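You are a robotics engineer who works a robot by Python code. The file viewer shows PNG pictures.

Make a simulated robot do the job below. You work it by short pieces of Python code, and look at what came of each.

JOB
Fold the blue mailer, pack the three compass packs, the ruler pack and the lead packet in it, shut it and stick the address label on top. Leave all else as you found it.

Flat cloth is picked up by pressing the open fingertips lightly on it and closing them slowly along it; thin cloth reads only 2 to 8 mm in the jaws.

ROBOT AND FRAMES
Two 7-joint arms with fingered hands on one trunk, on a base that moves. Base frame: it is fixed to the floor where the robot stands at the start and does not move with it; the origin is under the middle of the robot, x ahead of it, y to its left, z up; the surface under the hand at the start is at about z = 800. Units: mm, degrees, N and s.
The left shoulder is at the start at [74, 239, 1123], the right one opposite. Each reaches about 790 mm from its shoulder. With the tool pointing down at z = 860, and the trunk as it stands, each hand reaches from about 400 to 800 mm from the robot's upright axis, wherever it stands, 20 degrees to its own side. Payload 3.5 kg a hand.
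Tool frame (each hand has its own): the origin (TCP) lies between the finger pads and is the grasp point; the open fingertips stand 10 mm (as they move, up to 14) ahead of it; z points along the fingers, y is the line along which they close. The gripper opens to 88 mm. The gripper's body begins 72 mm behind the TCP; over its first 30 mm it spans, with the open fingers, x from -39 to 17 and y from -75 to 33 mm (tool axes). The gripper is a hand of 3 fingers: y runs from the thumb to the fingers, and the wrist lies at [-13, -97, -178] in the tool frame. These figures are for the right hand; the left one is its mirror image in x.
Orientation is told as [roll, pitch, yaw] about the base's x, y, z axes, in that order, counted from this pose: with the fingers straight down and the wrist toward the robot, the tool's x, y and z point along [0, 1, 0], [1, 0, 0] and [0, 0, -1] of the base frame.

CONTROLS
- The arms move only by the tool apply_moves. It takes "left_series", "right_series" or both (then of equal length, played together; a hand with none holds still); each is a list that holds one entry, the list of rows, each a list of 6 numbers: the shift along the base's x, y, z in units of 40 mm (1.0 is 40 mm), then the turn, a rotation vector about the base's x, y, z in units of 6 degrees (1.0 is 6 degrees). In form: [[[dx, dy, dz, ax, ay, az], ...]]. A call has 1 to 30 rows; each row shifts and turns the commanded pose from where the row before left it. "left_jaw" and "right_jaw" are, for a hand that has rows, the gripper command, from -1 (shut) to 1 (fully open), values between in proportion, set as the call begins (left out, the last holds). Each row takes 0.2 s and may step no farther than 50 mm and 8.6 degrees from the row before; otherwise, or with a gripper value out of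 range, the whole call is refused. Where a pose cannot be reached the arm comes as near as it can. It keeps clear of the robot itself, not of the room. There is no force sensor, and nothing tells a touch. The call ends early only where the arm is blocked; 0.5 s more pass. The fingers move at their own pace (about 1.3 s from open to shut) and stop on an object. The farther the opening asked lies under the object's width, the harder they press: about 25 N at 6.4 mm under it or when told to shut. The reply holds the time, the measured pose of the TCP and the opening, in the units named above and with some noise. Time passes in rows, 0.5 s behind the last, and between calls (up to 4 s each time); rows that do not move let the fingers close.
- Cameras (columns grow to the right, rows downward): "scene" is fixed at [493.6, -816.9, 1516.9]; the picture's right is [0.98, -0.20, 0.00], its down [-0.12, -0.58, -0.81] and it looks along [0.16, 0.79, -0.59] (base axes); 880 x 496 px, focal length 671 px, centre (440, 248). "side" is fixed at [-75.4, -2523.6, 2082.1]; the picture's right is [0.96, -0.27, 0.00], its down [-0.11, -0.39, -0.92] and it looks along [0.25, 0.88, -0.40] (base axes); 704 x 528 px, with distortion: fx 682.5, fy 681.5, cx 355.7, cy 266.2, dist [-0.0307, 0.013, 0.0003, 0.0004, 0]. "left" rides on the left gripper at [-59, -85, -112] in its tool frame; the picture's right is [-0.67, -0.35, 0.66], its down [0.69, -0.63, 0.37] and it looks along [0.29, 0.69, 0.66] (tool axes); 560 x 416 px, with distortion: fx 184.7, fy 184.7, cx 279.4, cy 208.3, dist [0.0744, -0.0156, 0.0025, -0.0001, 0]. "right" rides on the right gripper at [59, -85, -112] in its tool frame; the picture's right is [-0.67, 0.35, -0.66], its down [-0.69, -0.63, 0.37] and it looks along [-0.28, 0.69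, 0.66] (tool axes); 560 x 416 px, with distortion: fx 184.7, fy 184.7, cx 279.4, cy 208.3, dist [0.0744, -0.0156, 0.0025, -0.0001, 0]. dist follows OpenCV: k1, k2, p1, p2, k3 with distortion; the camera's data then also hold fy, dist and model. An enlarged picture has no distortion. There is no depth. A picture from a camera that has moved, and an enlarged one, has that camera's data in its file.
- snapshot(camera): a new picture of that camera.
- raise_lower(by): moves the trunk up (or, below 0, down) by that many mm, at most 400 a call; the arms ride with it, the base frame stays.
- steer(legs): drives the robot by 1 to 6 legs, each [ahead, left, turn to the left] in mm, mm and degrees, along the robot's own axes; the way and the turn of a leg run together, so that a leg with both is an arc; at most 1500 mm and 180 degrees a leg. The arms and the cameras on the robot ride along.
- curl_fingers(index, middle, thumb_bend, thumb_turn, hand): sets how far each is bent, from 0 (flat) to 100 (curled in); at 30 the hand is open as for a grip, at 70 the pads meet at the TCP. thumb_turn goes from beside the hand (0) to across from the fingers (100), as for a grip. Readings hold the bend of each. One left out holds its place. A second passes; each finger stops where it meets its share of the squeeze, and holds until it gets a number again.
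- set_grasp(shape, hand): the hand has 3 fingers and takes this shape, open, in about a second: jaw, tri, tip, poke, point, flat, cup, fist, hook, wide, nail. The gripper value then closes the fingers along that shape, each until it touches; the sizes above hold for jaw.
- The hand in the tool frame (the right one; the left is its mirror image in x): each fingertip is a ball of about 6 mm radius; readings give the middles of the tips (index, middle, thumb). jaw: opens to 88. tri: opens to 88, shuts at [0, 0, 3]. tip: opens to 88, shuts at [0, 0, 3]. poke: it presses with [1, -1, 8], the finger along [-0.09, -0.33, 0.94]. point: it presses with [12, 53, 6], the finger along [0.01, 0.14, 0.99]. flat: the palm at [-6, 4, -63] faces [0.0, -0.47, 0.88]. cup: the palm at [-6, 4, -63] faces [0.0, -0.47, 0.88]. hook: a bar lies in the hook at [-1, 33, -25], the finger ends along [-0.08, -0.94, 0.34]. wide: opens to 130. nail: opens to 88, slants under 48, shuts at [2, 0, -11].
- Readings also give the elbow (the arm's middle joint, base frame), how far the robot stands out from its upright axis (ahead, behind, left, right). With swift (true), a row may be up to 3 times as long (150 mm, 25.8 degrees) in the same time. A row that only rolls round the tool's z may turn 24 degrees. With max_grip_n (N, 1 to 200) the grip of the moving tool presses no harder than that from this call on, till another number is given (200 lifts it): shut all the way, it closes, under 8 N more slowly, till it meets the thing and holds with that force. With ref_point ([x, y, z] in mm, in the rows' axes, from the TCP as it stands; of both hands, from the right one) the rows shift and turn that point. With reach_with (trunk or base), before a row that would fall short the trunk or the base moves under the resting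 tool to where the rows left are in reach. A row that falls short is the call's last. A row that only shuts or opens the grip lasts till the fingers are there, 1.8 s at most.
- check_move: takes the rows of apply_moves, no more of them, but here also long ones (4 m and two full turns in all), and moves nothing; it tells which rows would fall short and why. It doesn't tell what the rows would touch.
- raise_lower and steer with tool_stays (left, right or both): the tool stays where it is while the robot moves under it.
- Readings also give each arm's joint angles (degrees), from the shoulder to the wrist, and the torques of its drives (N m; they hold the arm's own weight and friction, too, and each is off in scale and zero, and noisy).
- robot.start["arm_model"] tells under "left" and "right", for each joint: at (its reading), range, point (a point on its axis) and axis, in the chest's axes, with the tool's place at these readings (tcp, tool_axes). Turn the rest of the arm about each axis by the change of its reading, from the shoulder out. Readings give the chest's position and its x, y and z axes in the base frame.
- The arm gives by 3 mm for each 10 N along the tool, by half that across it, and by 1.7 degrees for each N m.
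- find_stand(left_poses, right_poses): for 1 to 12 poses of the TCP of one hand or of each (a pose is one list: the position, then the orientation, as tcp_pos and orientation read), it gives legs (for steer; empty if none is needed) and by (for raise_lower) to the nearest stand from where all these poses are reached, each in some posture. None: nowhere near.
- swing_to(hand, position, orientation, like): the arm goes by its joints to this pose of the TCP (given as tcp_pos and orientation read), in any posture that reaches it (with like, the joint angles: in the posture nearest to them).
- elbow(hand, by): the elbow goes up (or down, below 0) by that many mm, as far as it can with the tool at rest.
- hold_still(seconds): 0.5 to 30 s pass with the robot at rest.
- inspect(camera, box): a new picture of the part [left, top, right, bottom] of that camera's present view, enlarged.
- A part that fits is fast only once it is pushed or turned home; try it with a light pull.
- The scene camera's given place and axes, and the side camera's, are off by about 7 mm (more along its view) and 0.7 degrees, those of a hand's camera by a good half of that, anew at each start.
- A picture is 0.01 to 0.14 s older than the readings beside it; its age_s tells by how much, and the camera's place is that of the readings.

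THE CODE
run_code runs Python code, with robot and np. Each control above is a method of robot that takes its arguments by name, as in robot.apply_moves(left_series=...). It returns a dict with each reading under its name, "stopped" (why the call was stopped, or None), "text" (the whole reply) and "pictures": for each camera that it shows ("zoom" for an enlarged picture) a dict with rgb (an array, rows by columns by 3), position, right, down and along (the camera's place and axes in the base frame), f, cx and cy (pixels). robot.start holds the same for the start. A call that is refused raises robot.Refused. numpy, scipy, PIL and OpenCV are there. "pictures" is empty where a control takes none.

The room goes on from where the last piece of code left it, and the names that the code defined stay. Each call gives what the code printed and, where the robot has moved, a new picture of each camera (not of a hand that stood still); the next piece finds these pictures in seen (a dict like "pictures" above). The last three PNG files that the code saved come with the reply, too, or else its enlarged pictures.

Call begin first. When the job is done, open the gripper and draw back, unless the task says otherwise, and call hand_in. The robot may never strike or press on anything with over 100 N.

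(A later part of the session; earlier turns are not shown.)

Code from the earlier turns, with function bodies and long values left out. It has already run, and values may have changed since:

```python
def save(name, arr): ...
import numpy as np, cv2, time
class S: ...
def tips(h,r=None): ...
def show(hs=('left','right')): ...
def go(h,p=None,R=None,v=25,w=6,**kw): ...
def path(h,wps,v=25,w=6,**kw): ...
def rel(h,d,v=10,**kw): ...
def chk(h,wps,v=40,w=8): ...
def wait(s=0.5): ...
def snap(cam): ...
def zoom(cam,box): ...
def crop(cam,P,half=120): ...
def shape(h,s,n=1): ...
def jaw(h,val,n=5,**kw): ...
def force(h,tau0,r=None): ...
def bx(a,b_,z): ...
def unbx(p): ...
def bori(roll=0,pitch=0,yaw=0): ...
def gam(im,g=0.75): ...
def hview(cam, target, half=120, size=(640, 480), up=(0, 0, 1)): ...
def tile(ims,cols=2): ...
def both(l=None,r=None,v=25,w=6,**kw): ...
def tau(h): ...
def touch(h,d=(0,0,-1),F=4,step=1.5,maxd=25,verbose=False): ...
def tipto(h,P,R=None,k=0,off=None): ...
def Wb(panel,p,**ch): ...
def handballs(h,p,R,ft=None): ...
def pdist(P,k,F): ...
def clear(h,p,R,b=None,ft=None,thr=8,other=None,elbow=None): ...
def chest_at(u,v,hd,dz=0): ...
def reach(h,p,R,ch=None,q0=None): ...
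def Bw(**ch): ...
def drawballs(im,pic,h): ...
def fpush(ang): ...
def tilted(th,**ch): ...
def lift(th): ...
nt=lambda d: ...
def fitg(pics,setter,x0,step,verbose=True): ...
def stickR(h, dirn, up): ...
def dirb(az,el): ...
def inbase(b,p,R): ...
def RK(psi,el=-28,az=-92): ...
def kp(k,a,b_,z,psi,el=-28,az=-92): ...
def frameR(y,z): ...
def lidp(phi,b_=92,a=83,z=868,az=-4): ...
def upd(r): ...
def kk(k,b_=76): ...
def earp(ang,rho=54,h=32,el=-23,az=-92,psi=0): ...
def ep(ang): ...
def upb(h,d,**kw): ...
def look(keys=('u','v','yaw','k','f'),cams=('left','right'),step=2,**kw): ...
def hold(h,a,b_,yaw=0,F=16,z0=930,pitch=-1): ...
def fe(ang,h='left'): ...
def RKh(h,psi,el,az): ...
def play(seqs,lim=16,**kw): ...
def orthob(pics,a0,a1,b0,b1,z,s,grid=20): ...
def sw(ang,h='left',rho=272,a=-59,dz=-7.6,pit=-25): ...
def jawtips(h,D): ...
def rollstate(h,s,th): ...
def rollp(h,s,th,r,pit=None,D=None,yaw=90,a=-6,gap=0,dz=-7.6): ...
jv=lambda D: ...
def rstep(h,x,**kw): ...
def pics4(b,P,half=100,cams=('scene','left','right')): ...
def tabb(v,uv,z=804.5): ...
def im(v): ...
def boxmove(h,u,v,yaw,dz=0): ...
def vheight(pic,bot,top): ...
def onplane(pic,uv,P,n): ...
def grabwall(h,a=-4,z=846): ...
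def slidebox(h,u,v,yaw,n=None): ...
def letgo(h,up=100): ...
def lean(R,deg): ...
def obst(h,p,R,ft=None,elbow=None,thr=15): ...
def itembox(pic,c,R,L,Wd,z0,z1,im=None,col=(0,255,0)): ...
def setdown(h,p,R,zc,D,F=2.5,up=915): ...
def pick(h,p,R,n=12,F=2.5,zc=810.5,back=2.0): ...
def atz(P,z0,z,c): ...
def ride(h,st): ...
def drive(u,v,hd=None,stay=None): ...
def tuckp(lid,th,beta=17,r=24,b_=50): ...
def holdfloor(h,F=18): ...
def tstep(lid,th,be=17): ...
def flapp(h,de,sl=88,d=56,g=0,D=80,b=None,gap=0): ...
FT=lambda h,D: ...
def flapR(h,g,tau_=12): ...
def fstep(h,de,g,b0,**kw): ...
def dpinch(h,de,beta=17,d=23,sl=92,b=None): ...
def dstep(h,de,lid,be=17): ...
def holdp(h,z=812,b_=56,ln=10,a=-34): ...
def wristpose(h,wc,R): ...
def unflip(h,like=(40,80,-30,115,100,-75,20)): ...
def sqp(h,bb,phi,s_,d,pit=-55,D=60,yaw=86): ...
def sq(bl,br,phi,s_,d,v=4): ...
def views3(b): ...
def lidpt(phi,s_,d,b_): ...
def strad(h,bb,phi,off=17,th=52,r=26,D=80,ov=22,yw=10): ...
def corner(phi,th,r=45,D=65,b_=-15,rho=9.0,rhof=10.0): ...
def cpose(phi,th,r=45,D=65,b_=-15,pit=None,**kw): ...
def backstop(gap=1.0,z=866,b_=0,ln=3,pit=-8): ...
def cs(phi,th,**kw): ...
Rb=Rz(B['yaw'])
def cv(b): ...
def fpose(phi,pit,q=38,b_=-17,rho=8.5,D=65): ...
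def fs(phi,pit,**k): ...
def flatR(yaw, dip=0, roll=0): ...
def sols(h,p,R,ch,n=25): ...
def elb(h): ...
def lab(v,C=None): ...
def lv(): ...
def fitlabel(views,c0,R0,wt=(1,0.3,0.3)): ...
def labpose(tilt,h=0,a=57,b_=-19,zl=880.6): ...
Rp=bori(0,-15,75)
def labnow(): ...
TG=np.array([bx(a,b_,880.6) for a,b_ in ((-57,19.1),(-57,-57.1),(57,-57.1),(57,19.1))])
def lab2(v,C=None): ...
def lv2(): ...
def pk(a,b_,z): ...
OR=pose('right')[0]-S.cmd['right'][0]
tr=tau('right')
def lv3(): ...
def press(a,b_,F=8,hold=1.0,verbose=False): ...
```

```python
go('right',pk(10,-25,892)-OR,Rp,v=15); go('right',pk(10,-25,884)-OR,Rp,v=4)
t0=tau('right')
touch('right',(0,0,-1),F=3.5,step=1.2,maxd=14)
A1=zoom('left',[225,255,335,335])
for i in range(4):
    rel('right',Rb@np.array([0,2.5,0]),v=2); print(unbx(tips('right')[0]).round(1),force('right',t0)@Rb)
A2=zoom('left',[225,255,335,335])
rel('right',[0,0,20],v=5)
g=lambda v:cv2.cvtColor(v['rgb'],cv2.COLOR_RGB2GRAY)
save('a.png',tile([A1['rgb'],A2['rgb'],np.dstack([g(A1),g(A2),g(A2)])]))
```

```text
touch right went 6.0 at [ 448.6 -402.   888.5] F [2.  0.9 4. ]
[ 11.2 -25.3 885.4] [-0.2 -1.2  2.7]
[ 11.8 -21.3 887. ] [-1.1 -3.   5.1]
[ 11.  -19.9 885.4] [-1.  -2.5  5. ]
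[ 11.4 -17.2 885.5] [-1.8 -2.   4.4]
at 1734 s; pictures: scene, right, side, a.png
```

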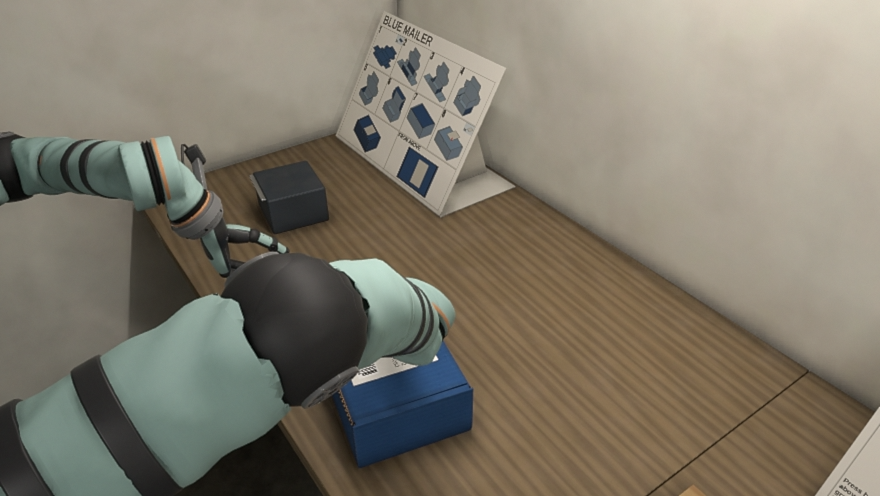

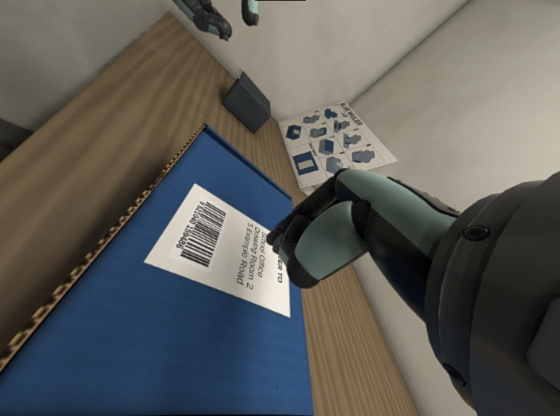

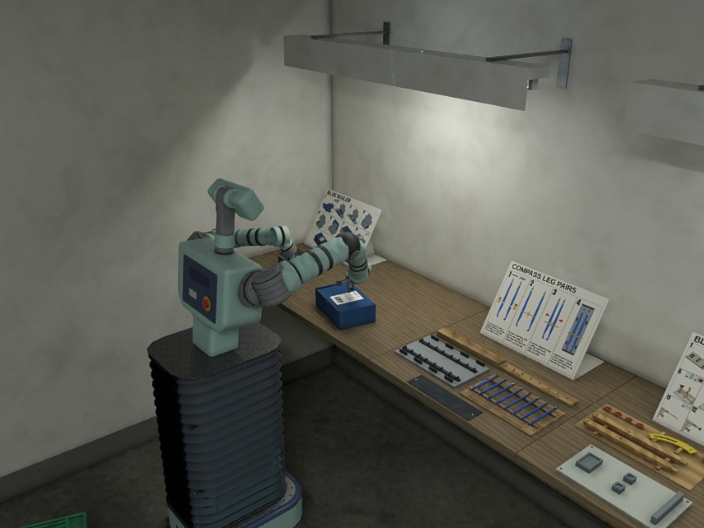

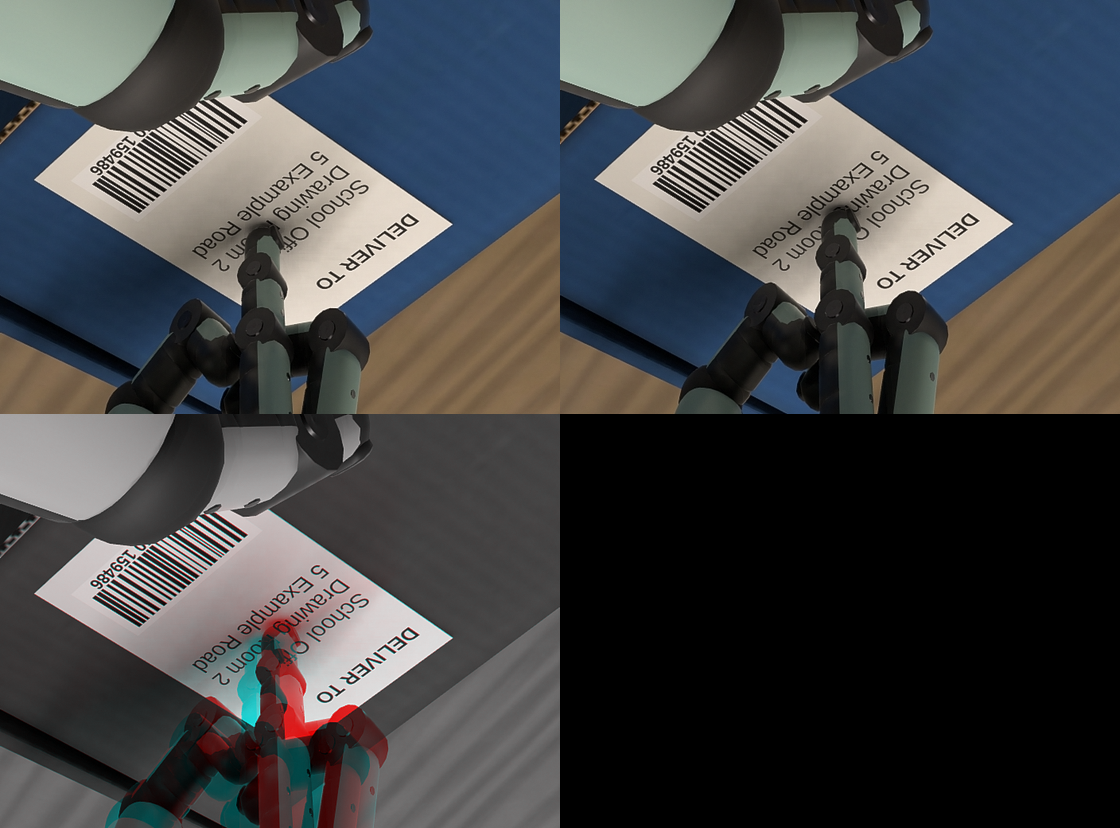

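```python
press(0,-19,F=13,hold=2)
rel('right',Rb@np.array([0,-20,60]),v=15)
wr=[(np.array([400,-560,1000.]),bori(0,-25,60))]
print(chk('right',wr)); path('right',wr,v=25); shape('right','jaw')
jaw('left',1,n=6,max_grip_n=200)
show(); print(elb('right'),elb('left'))
c=bx(0,0,860)
vL=hview('left',c,120,size=(880,600)); vS=crop('scene',c,115); vR=hview('right',c,110,size=(880,600)); v4=crop('side',c,110)
save('a.png',tile([gam(v['rgb'],.65) for v in (vL,vS,vR,v4)]))
```

```text
touch right went 12.0 at [ 439.7 -393.8  887.7] F [-0.3 -0.6 13. ]
   tip [  0.9 -21.1 885.4] [71.0, 93.0, 100.0, 100.0]
every row is in reach
right fingertips at the last pose, as now bent (base frame): [[591.0, -346.0, 996.0], [593.0, -370.0, 1034.0], [582.0, -363.0, 1028.0]]
left [ 368.  -237.1  975.5] [  2.9  65.2 167.3]  err [-0.4 -1.9  1.1] 0.2 w 81.5 bend [31.0, 30.0, 34.0, 98.0] q [55, 60, -42, 123, 89, -101, -98]
right [ 398.2 -561.7  998.6] [ -0.  -25.   45.8]  err [-1.8 -1.7 -1.4] 0.1 w 83.0 bend [30.0, 30.0, 34.0, 97.0] q [89, 76, -92, 113, 54, -13, 49]
[ 112. -889. 1218.] [ 115.   34. 1083.]
at 1758 s; pictures: scene, right, left, side, a.png
```

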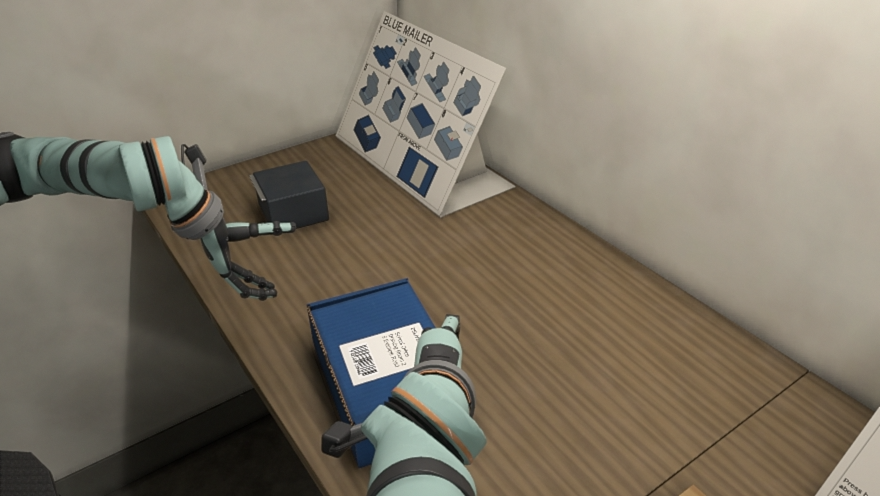

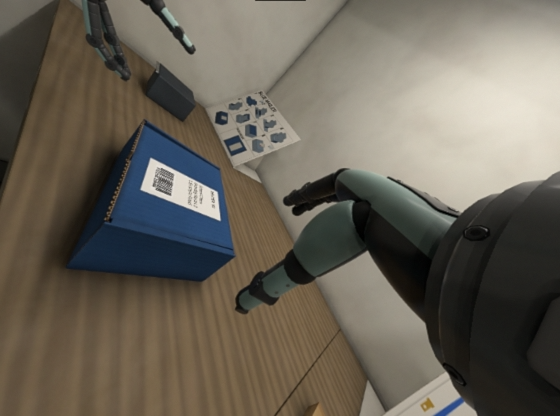

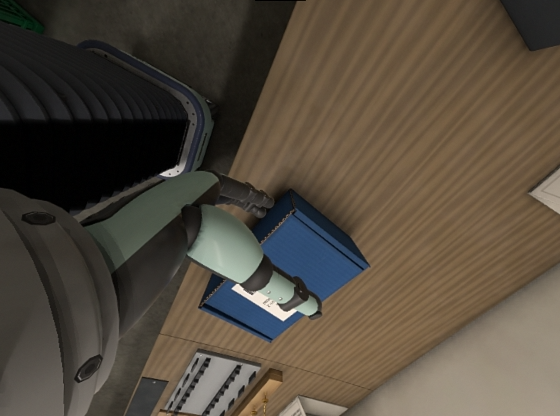

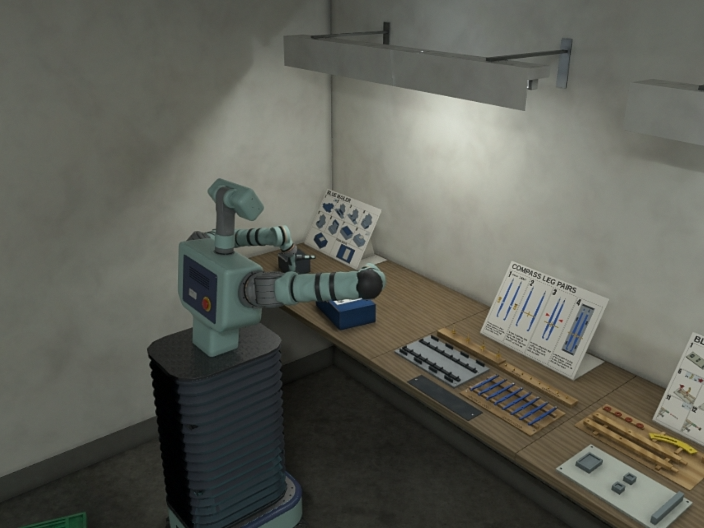

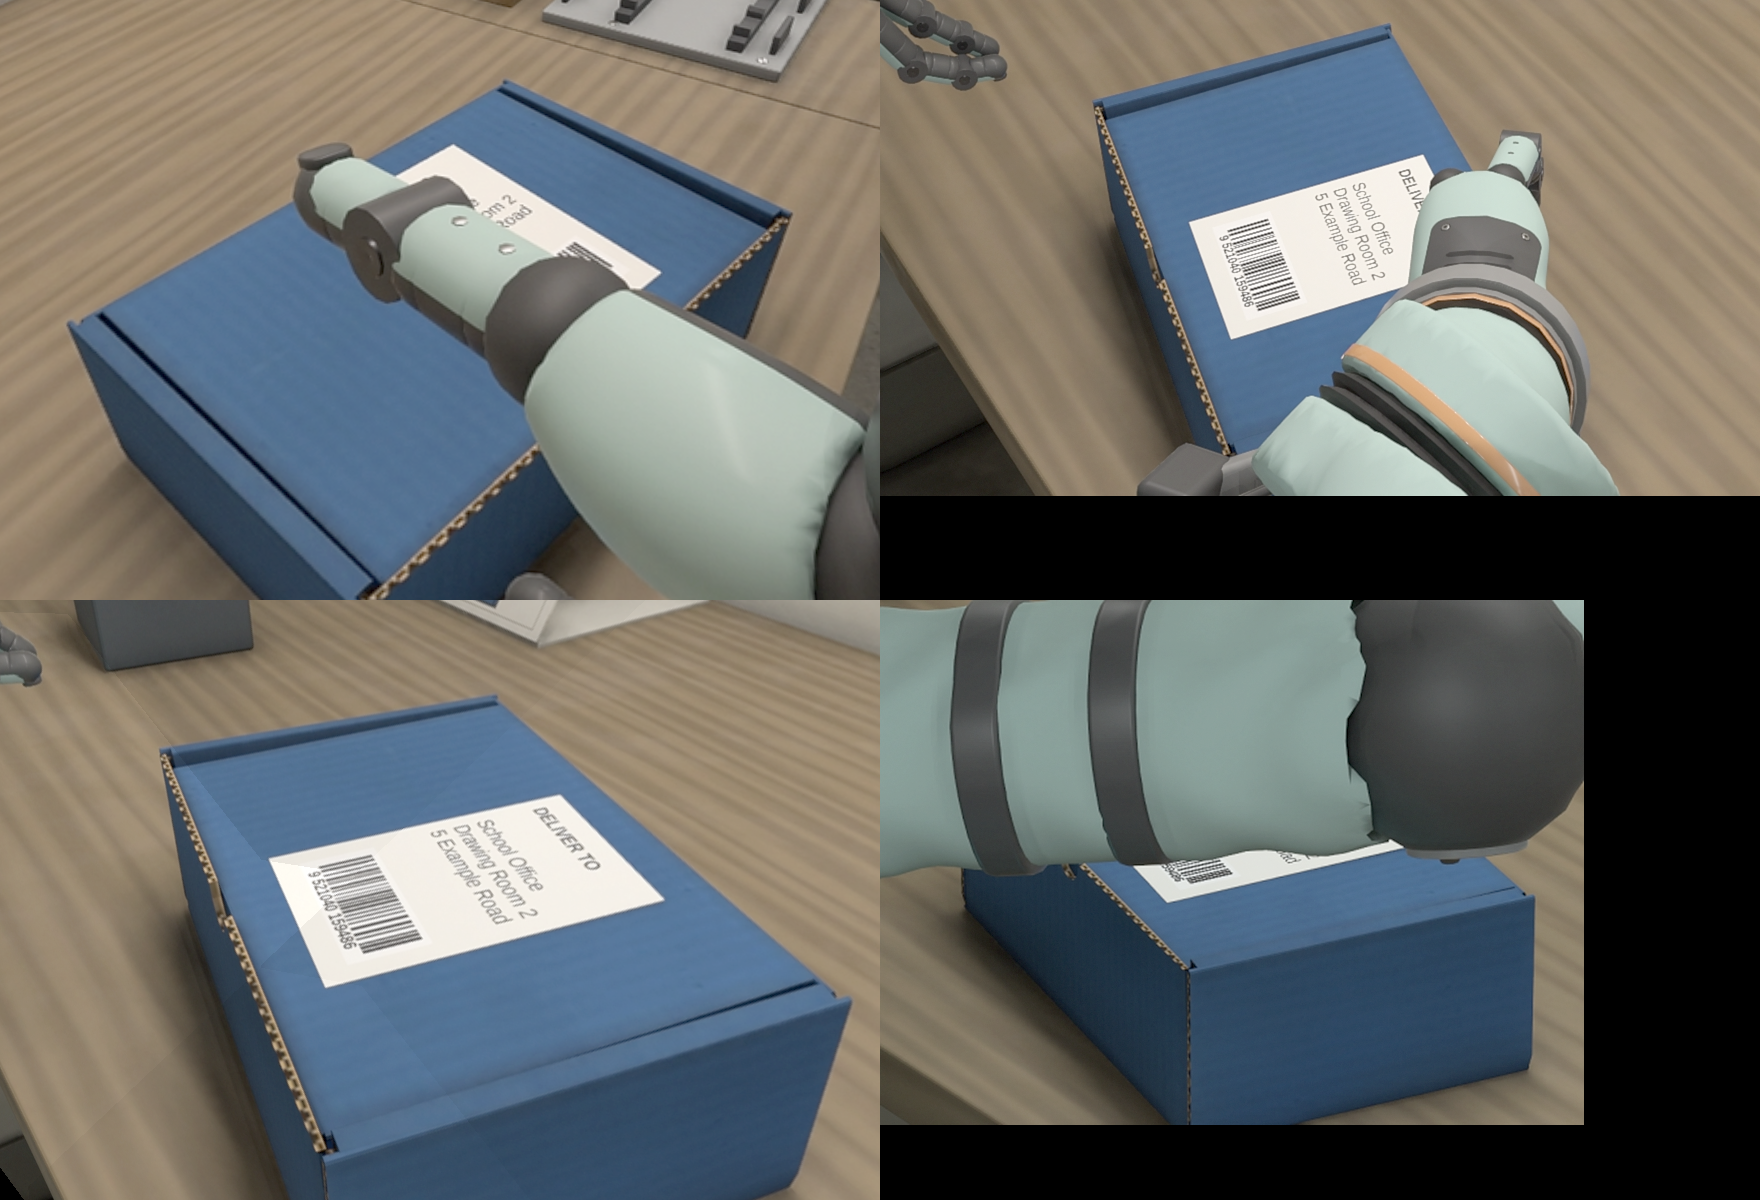

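```python
both((S.cmd['left'][0]+[0,0,40],None),(S.cmd['right'][0]+[0,0,30],None),v=20)
drive(-370,-420,0)
wait(15)
show()
sc=snap('scene'); sd=snap('side')
s0=robot.start['pictures']['scene']['rgb']; d0=robot.start['pictures']['side']['rgb']
save('b.png',tile([s0,sc['rgb'],d0,sd['rgb']]))
c=bx(0,0,850)
save('a.png',tile([gam(crop('scene',c,125)['rgb'],.65),gam(crop('side',c,115)['rgb'],.65)]))
```

```text
robot [-376.8 -422.4] 0.7
left [ 138.6 -236.8 1013.6] [  3.   65.1 167.6]  err [ 0.3 -0.   0. ] 0.0 w 81.5 bend [31.0, 30.0, 34.0, 98.0] q [61, 62, -41, 124, 97, -104, -95]
right [ 171.7 -559.6 1027.2] [  0.1 -24.9  46.4]  err [0.4 0.1 0.1] 0.0 w 83.0 bend [30.0, 30.0, 34.0, 97.0] q [99, 78, -98, 114, 62, -12, 45]
at 1781 s; pictures: scene, right, left, side, b.png, a.png
```

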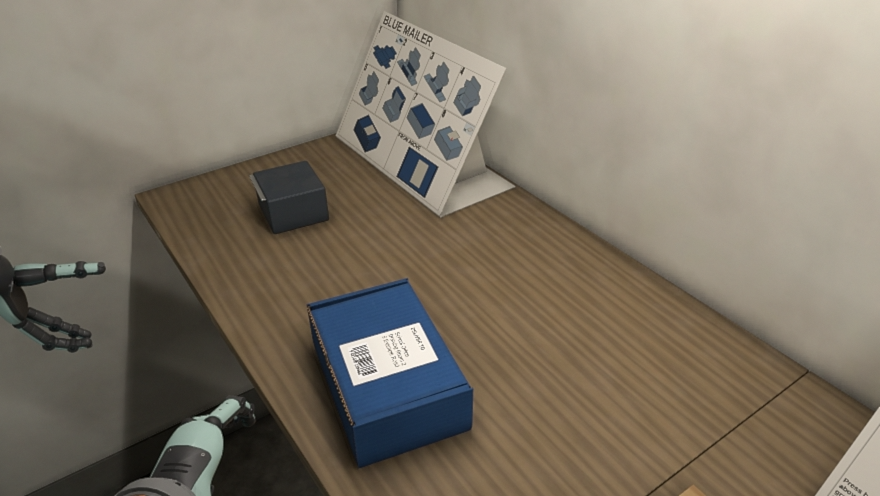

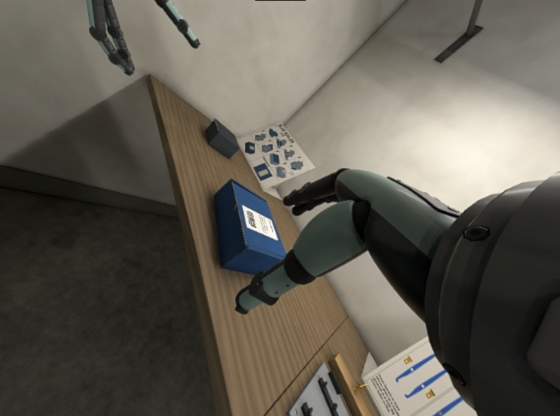

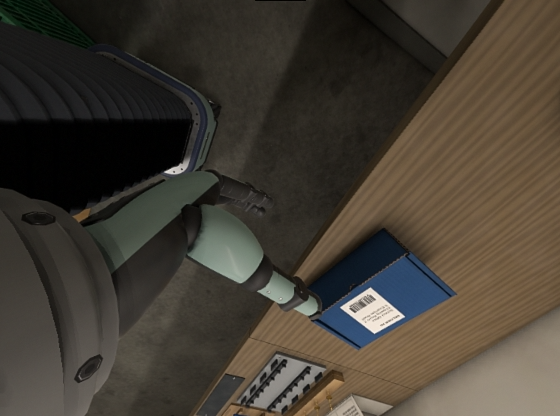

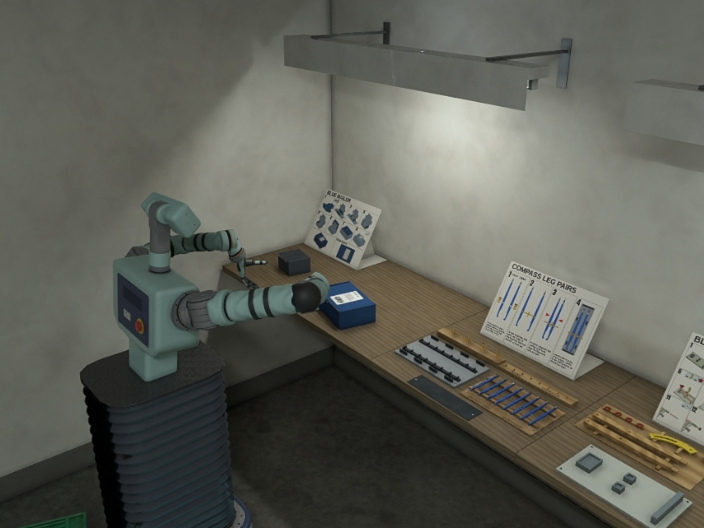

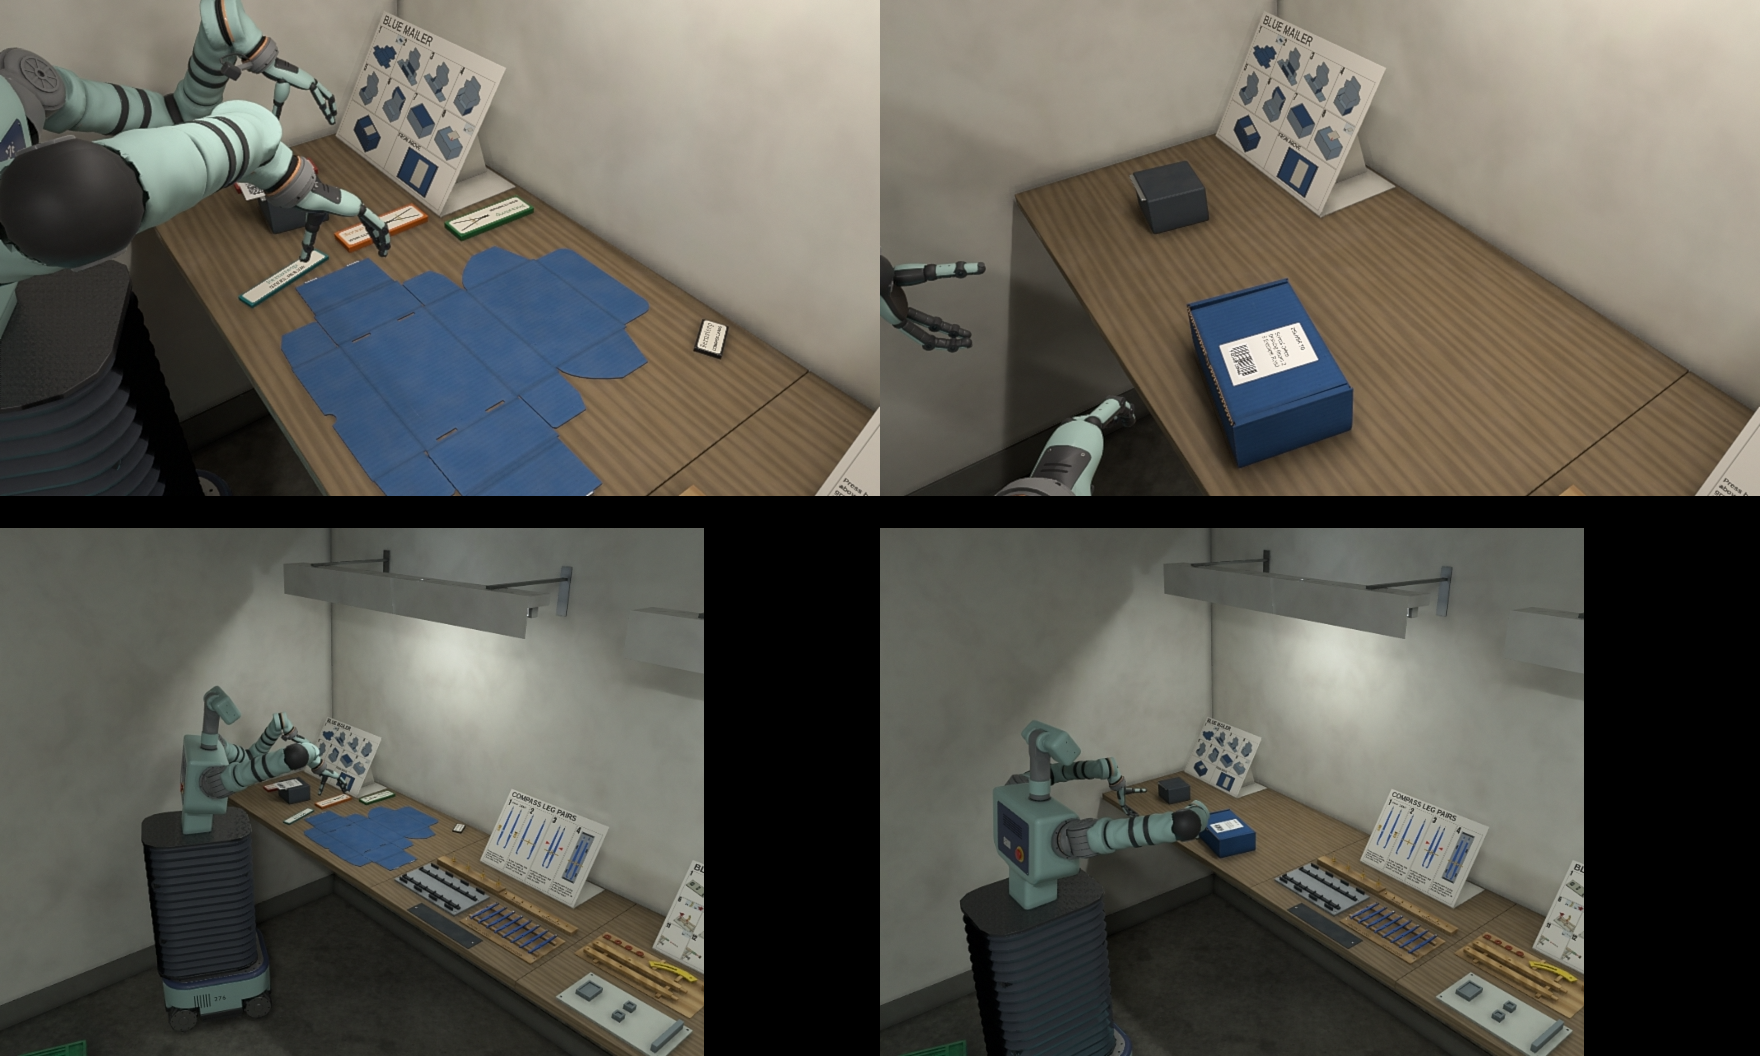

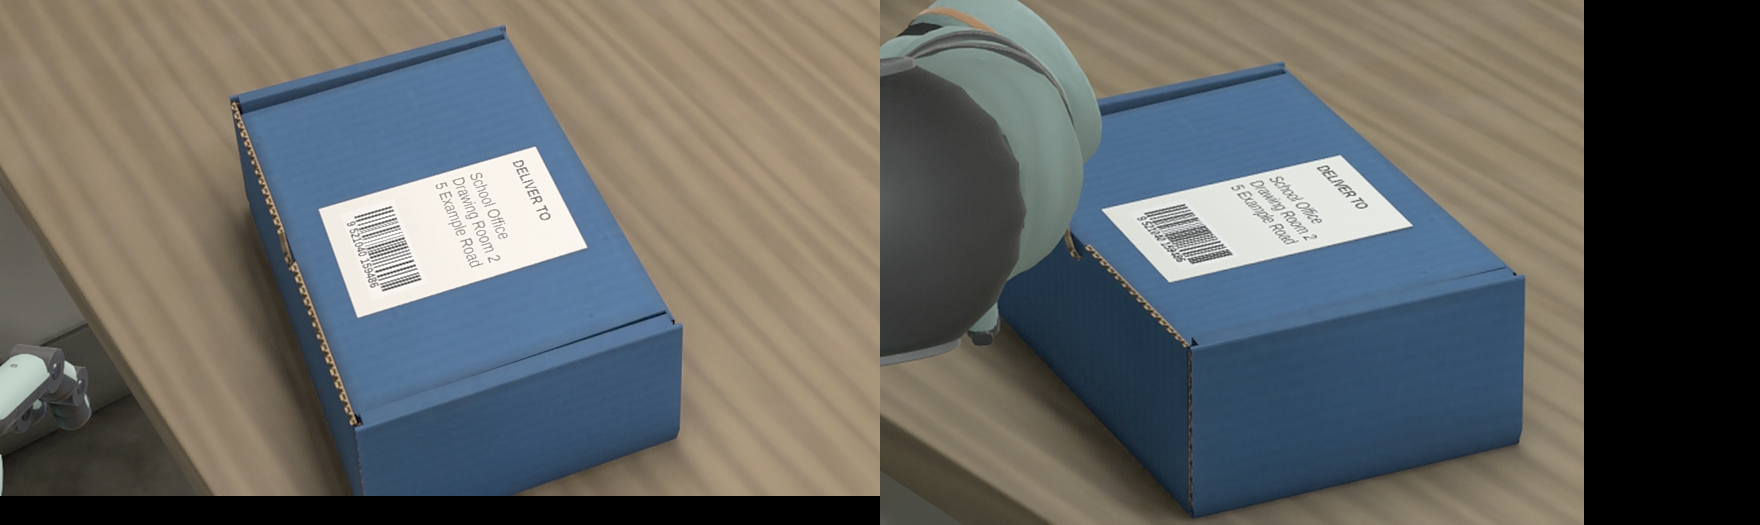

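Request:
hand_in()

```text
Handed in.
```

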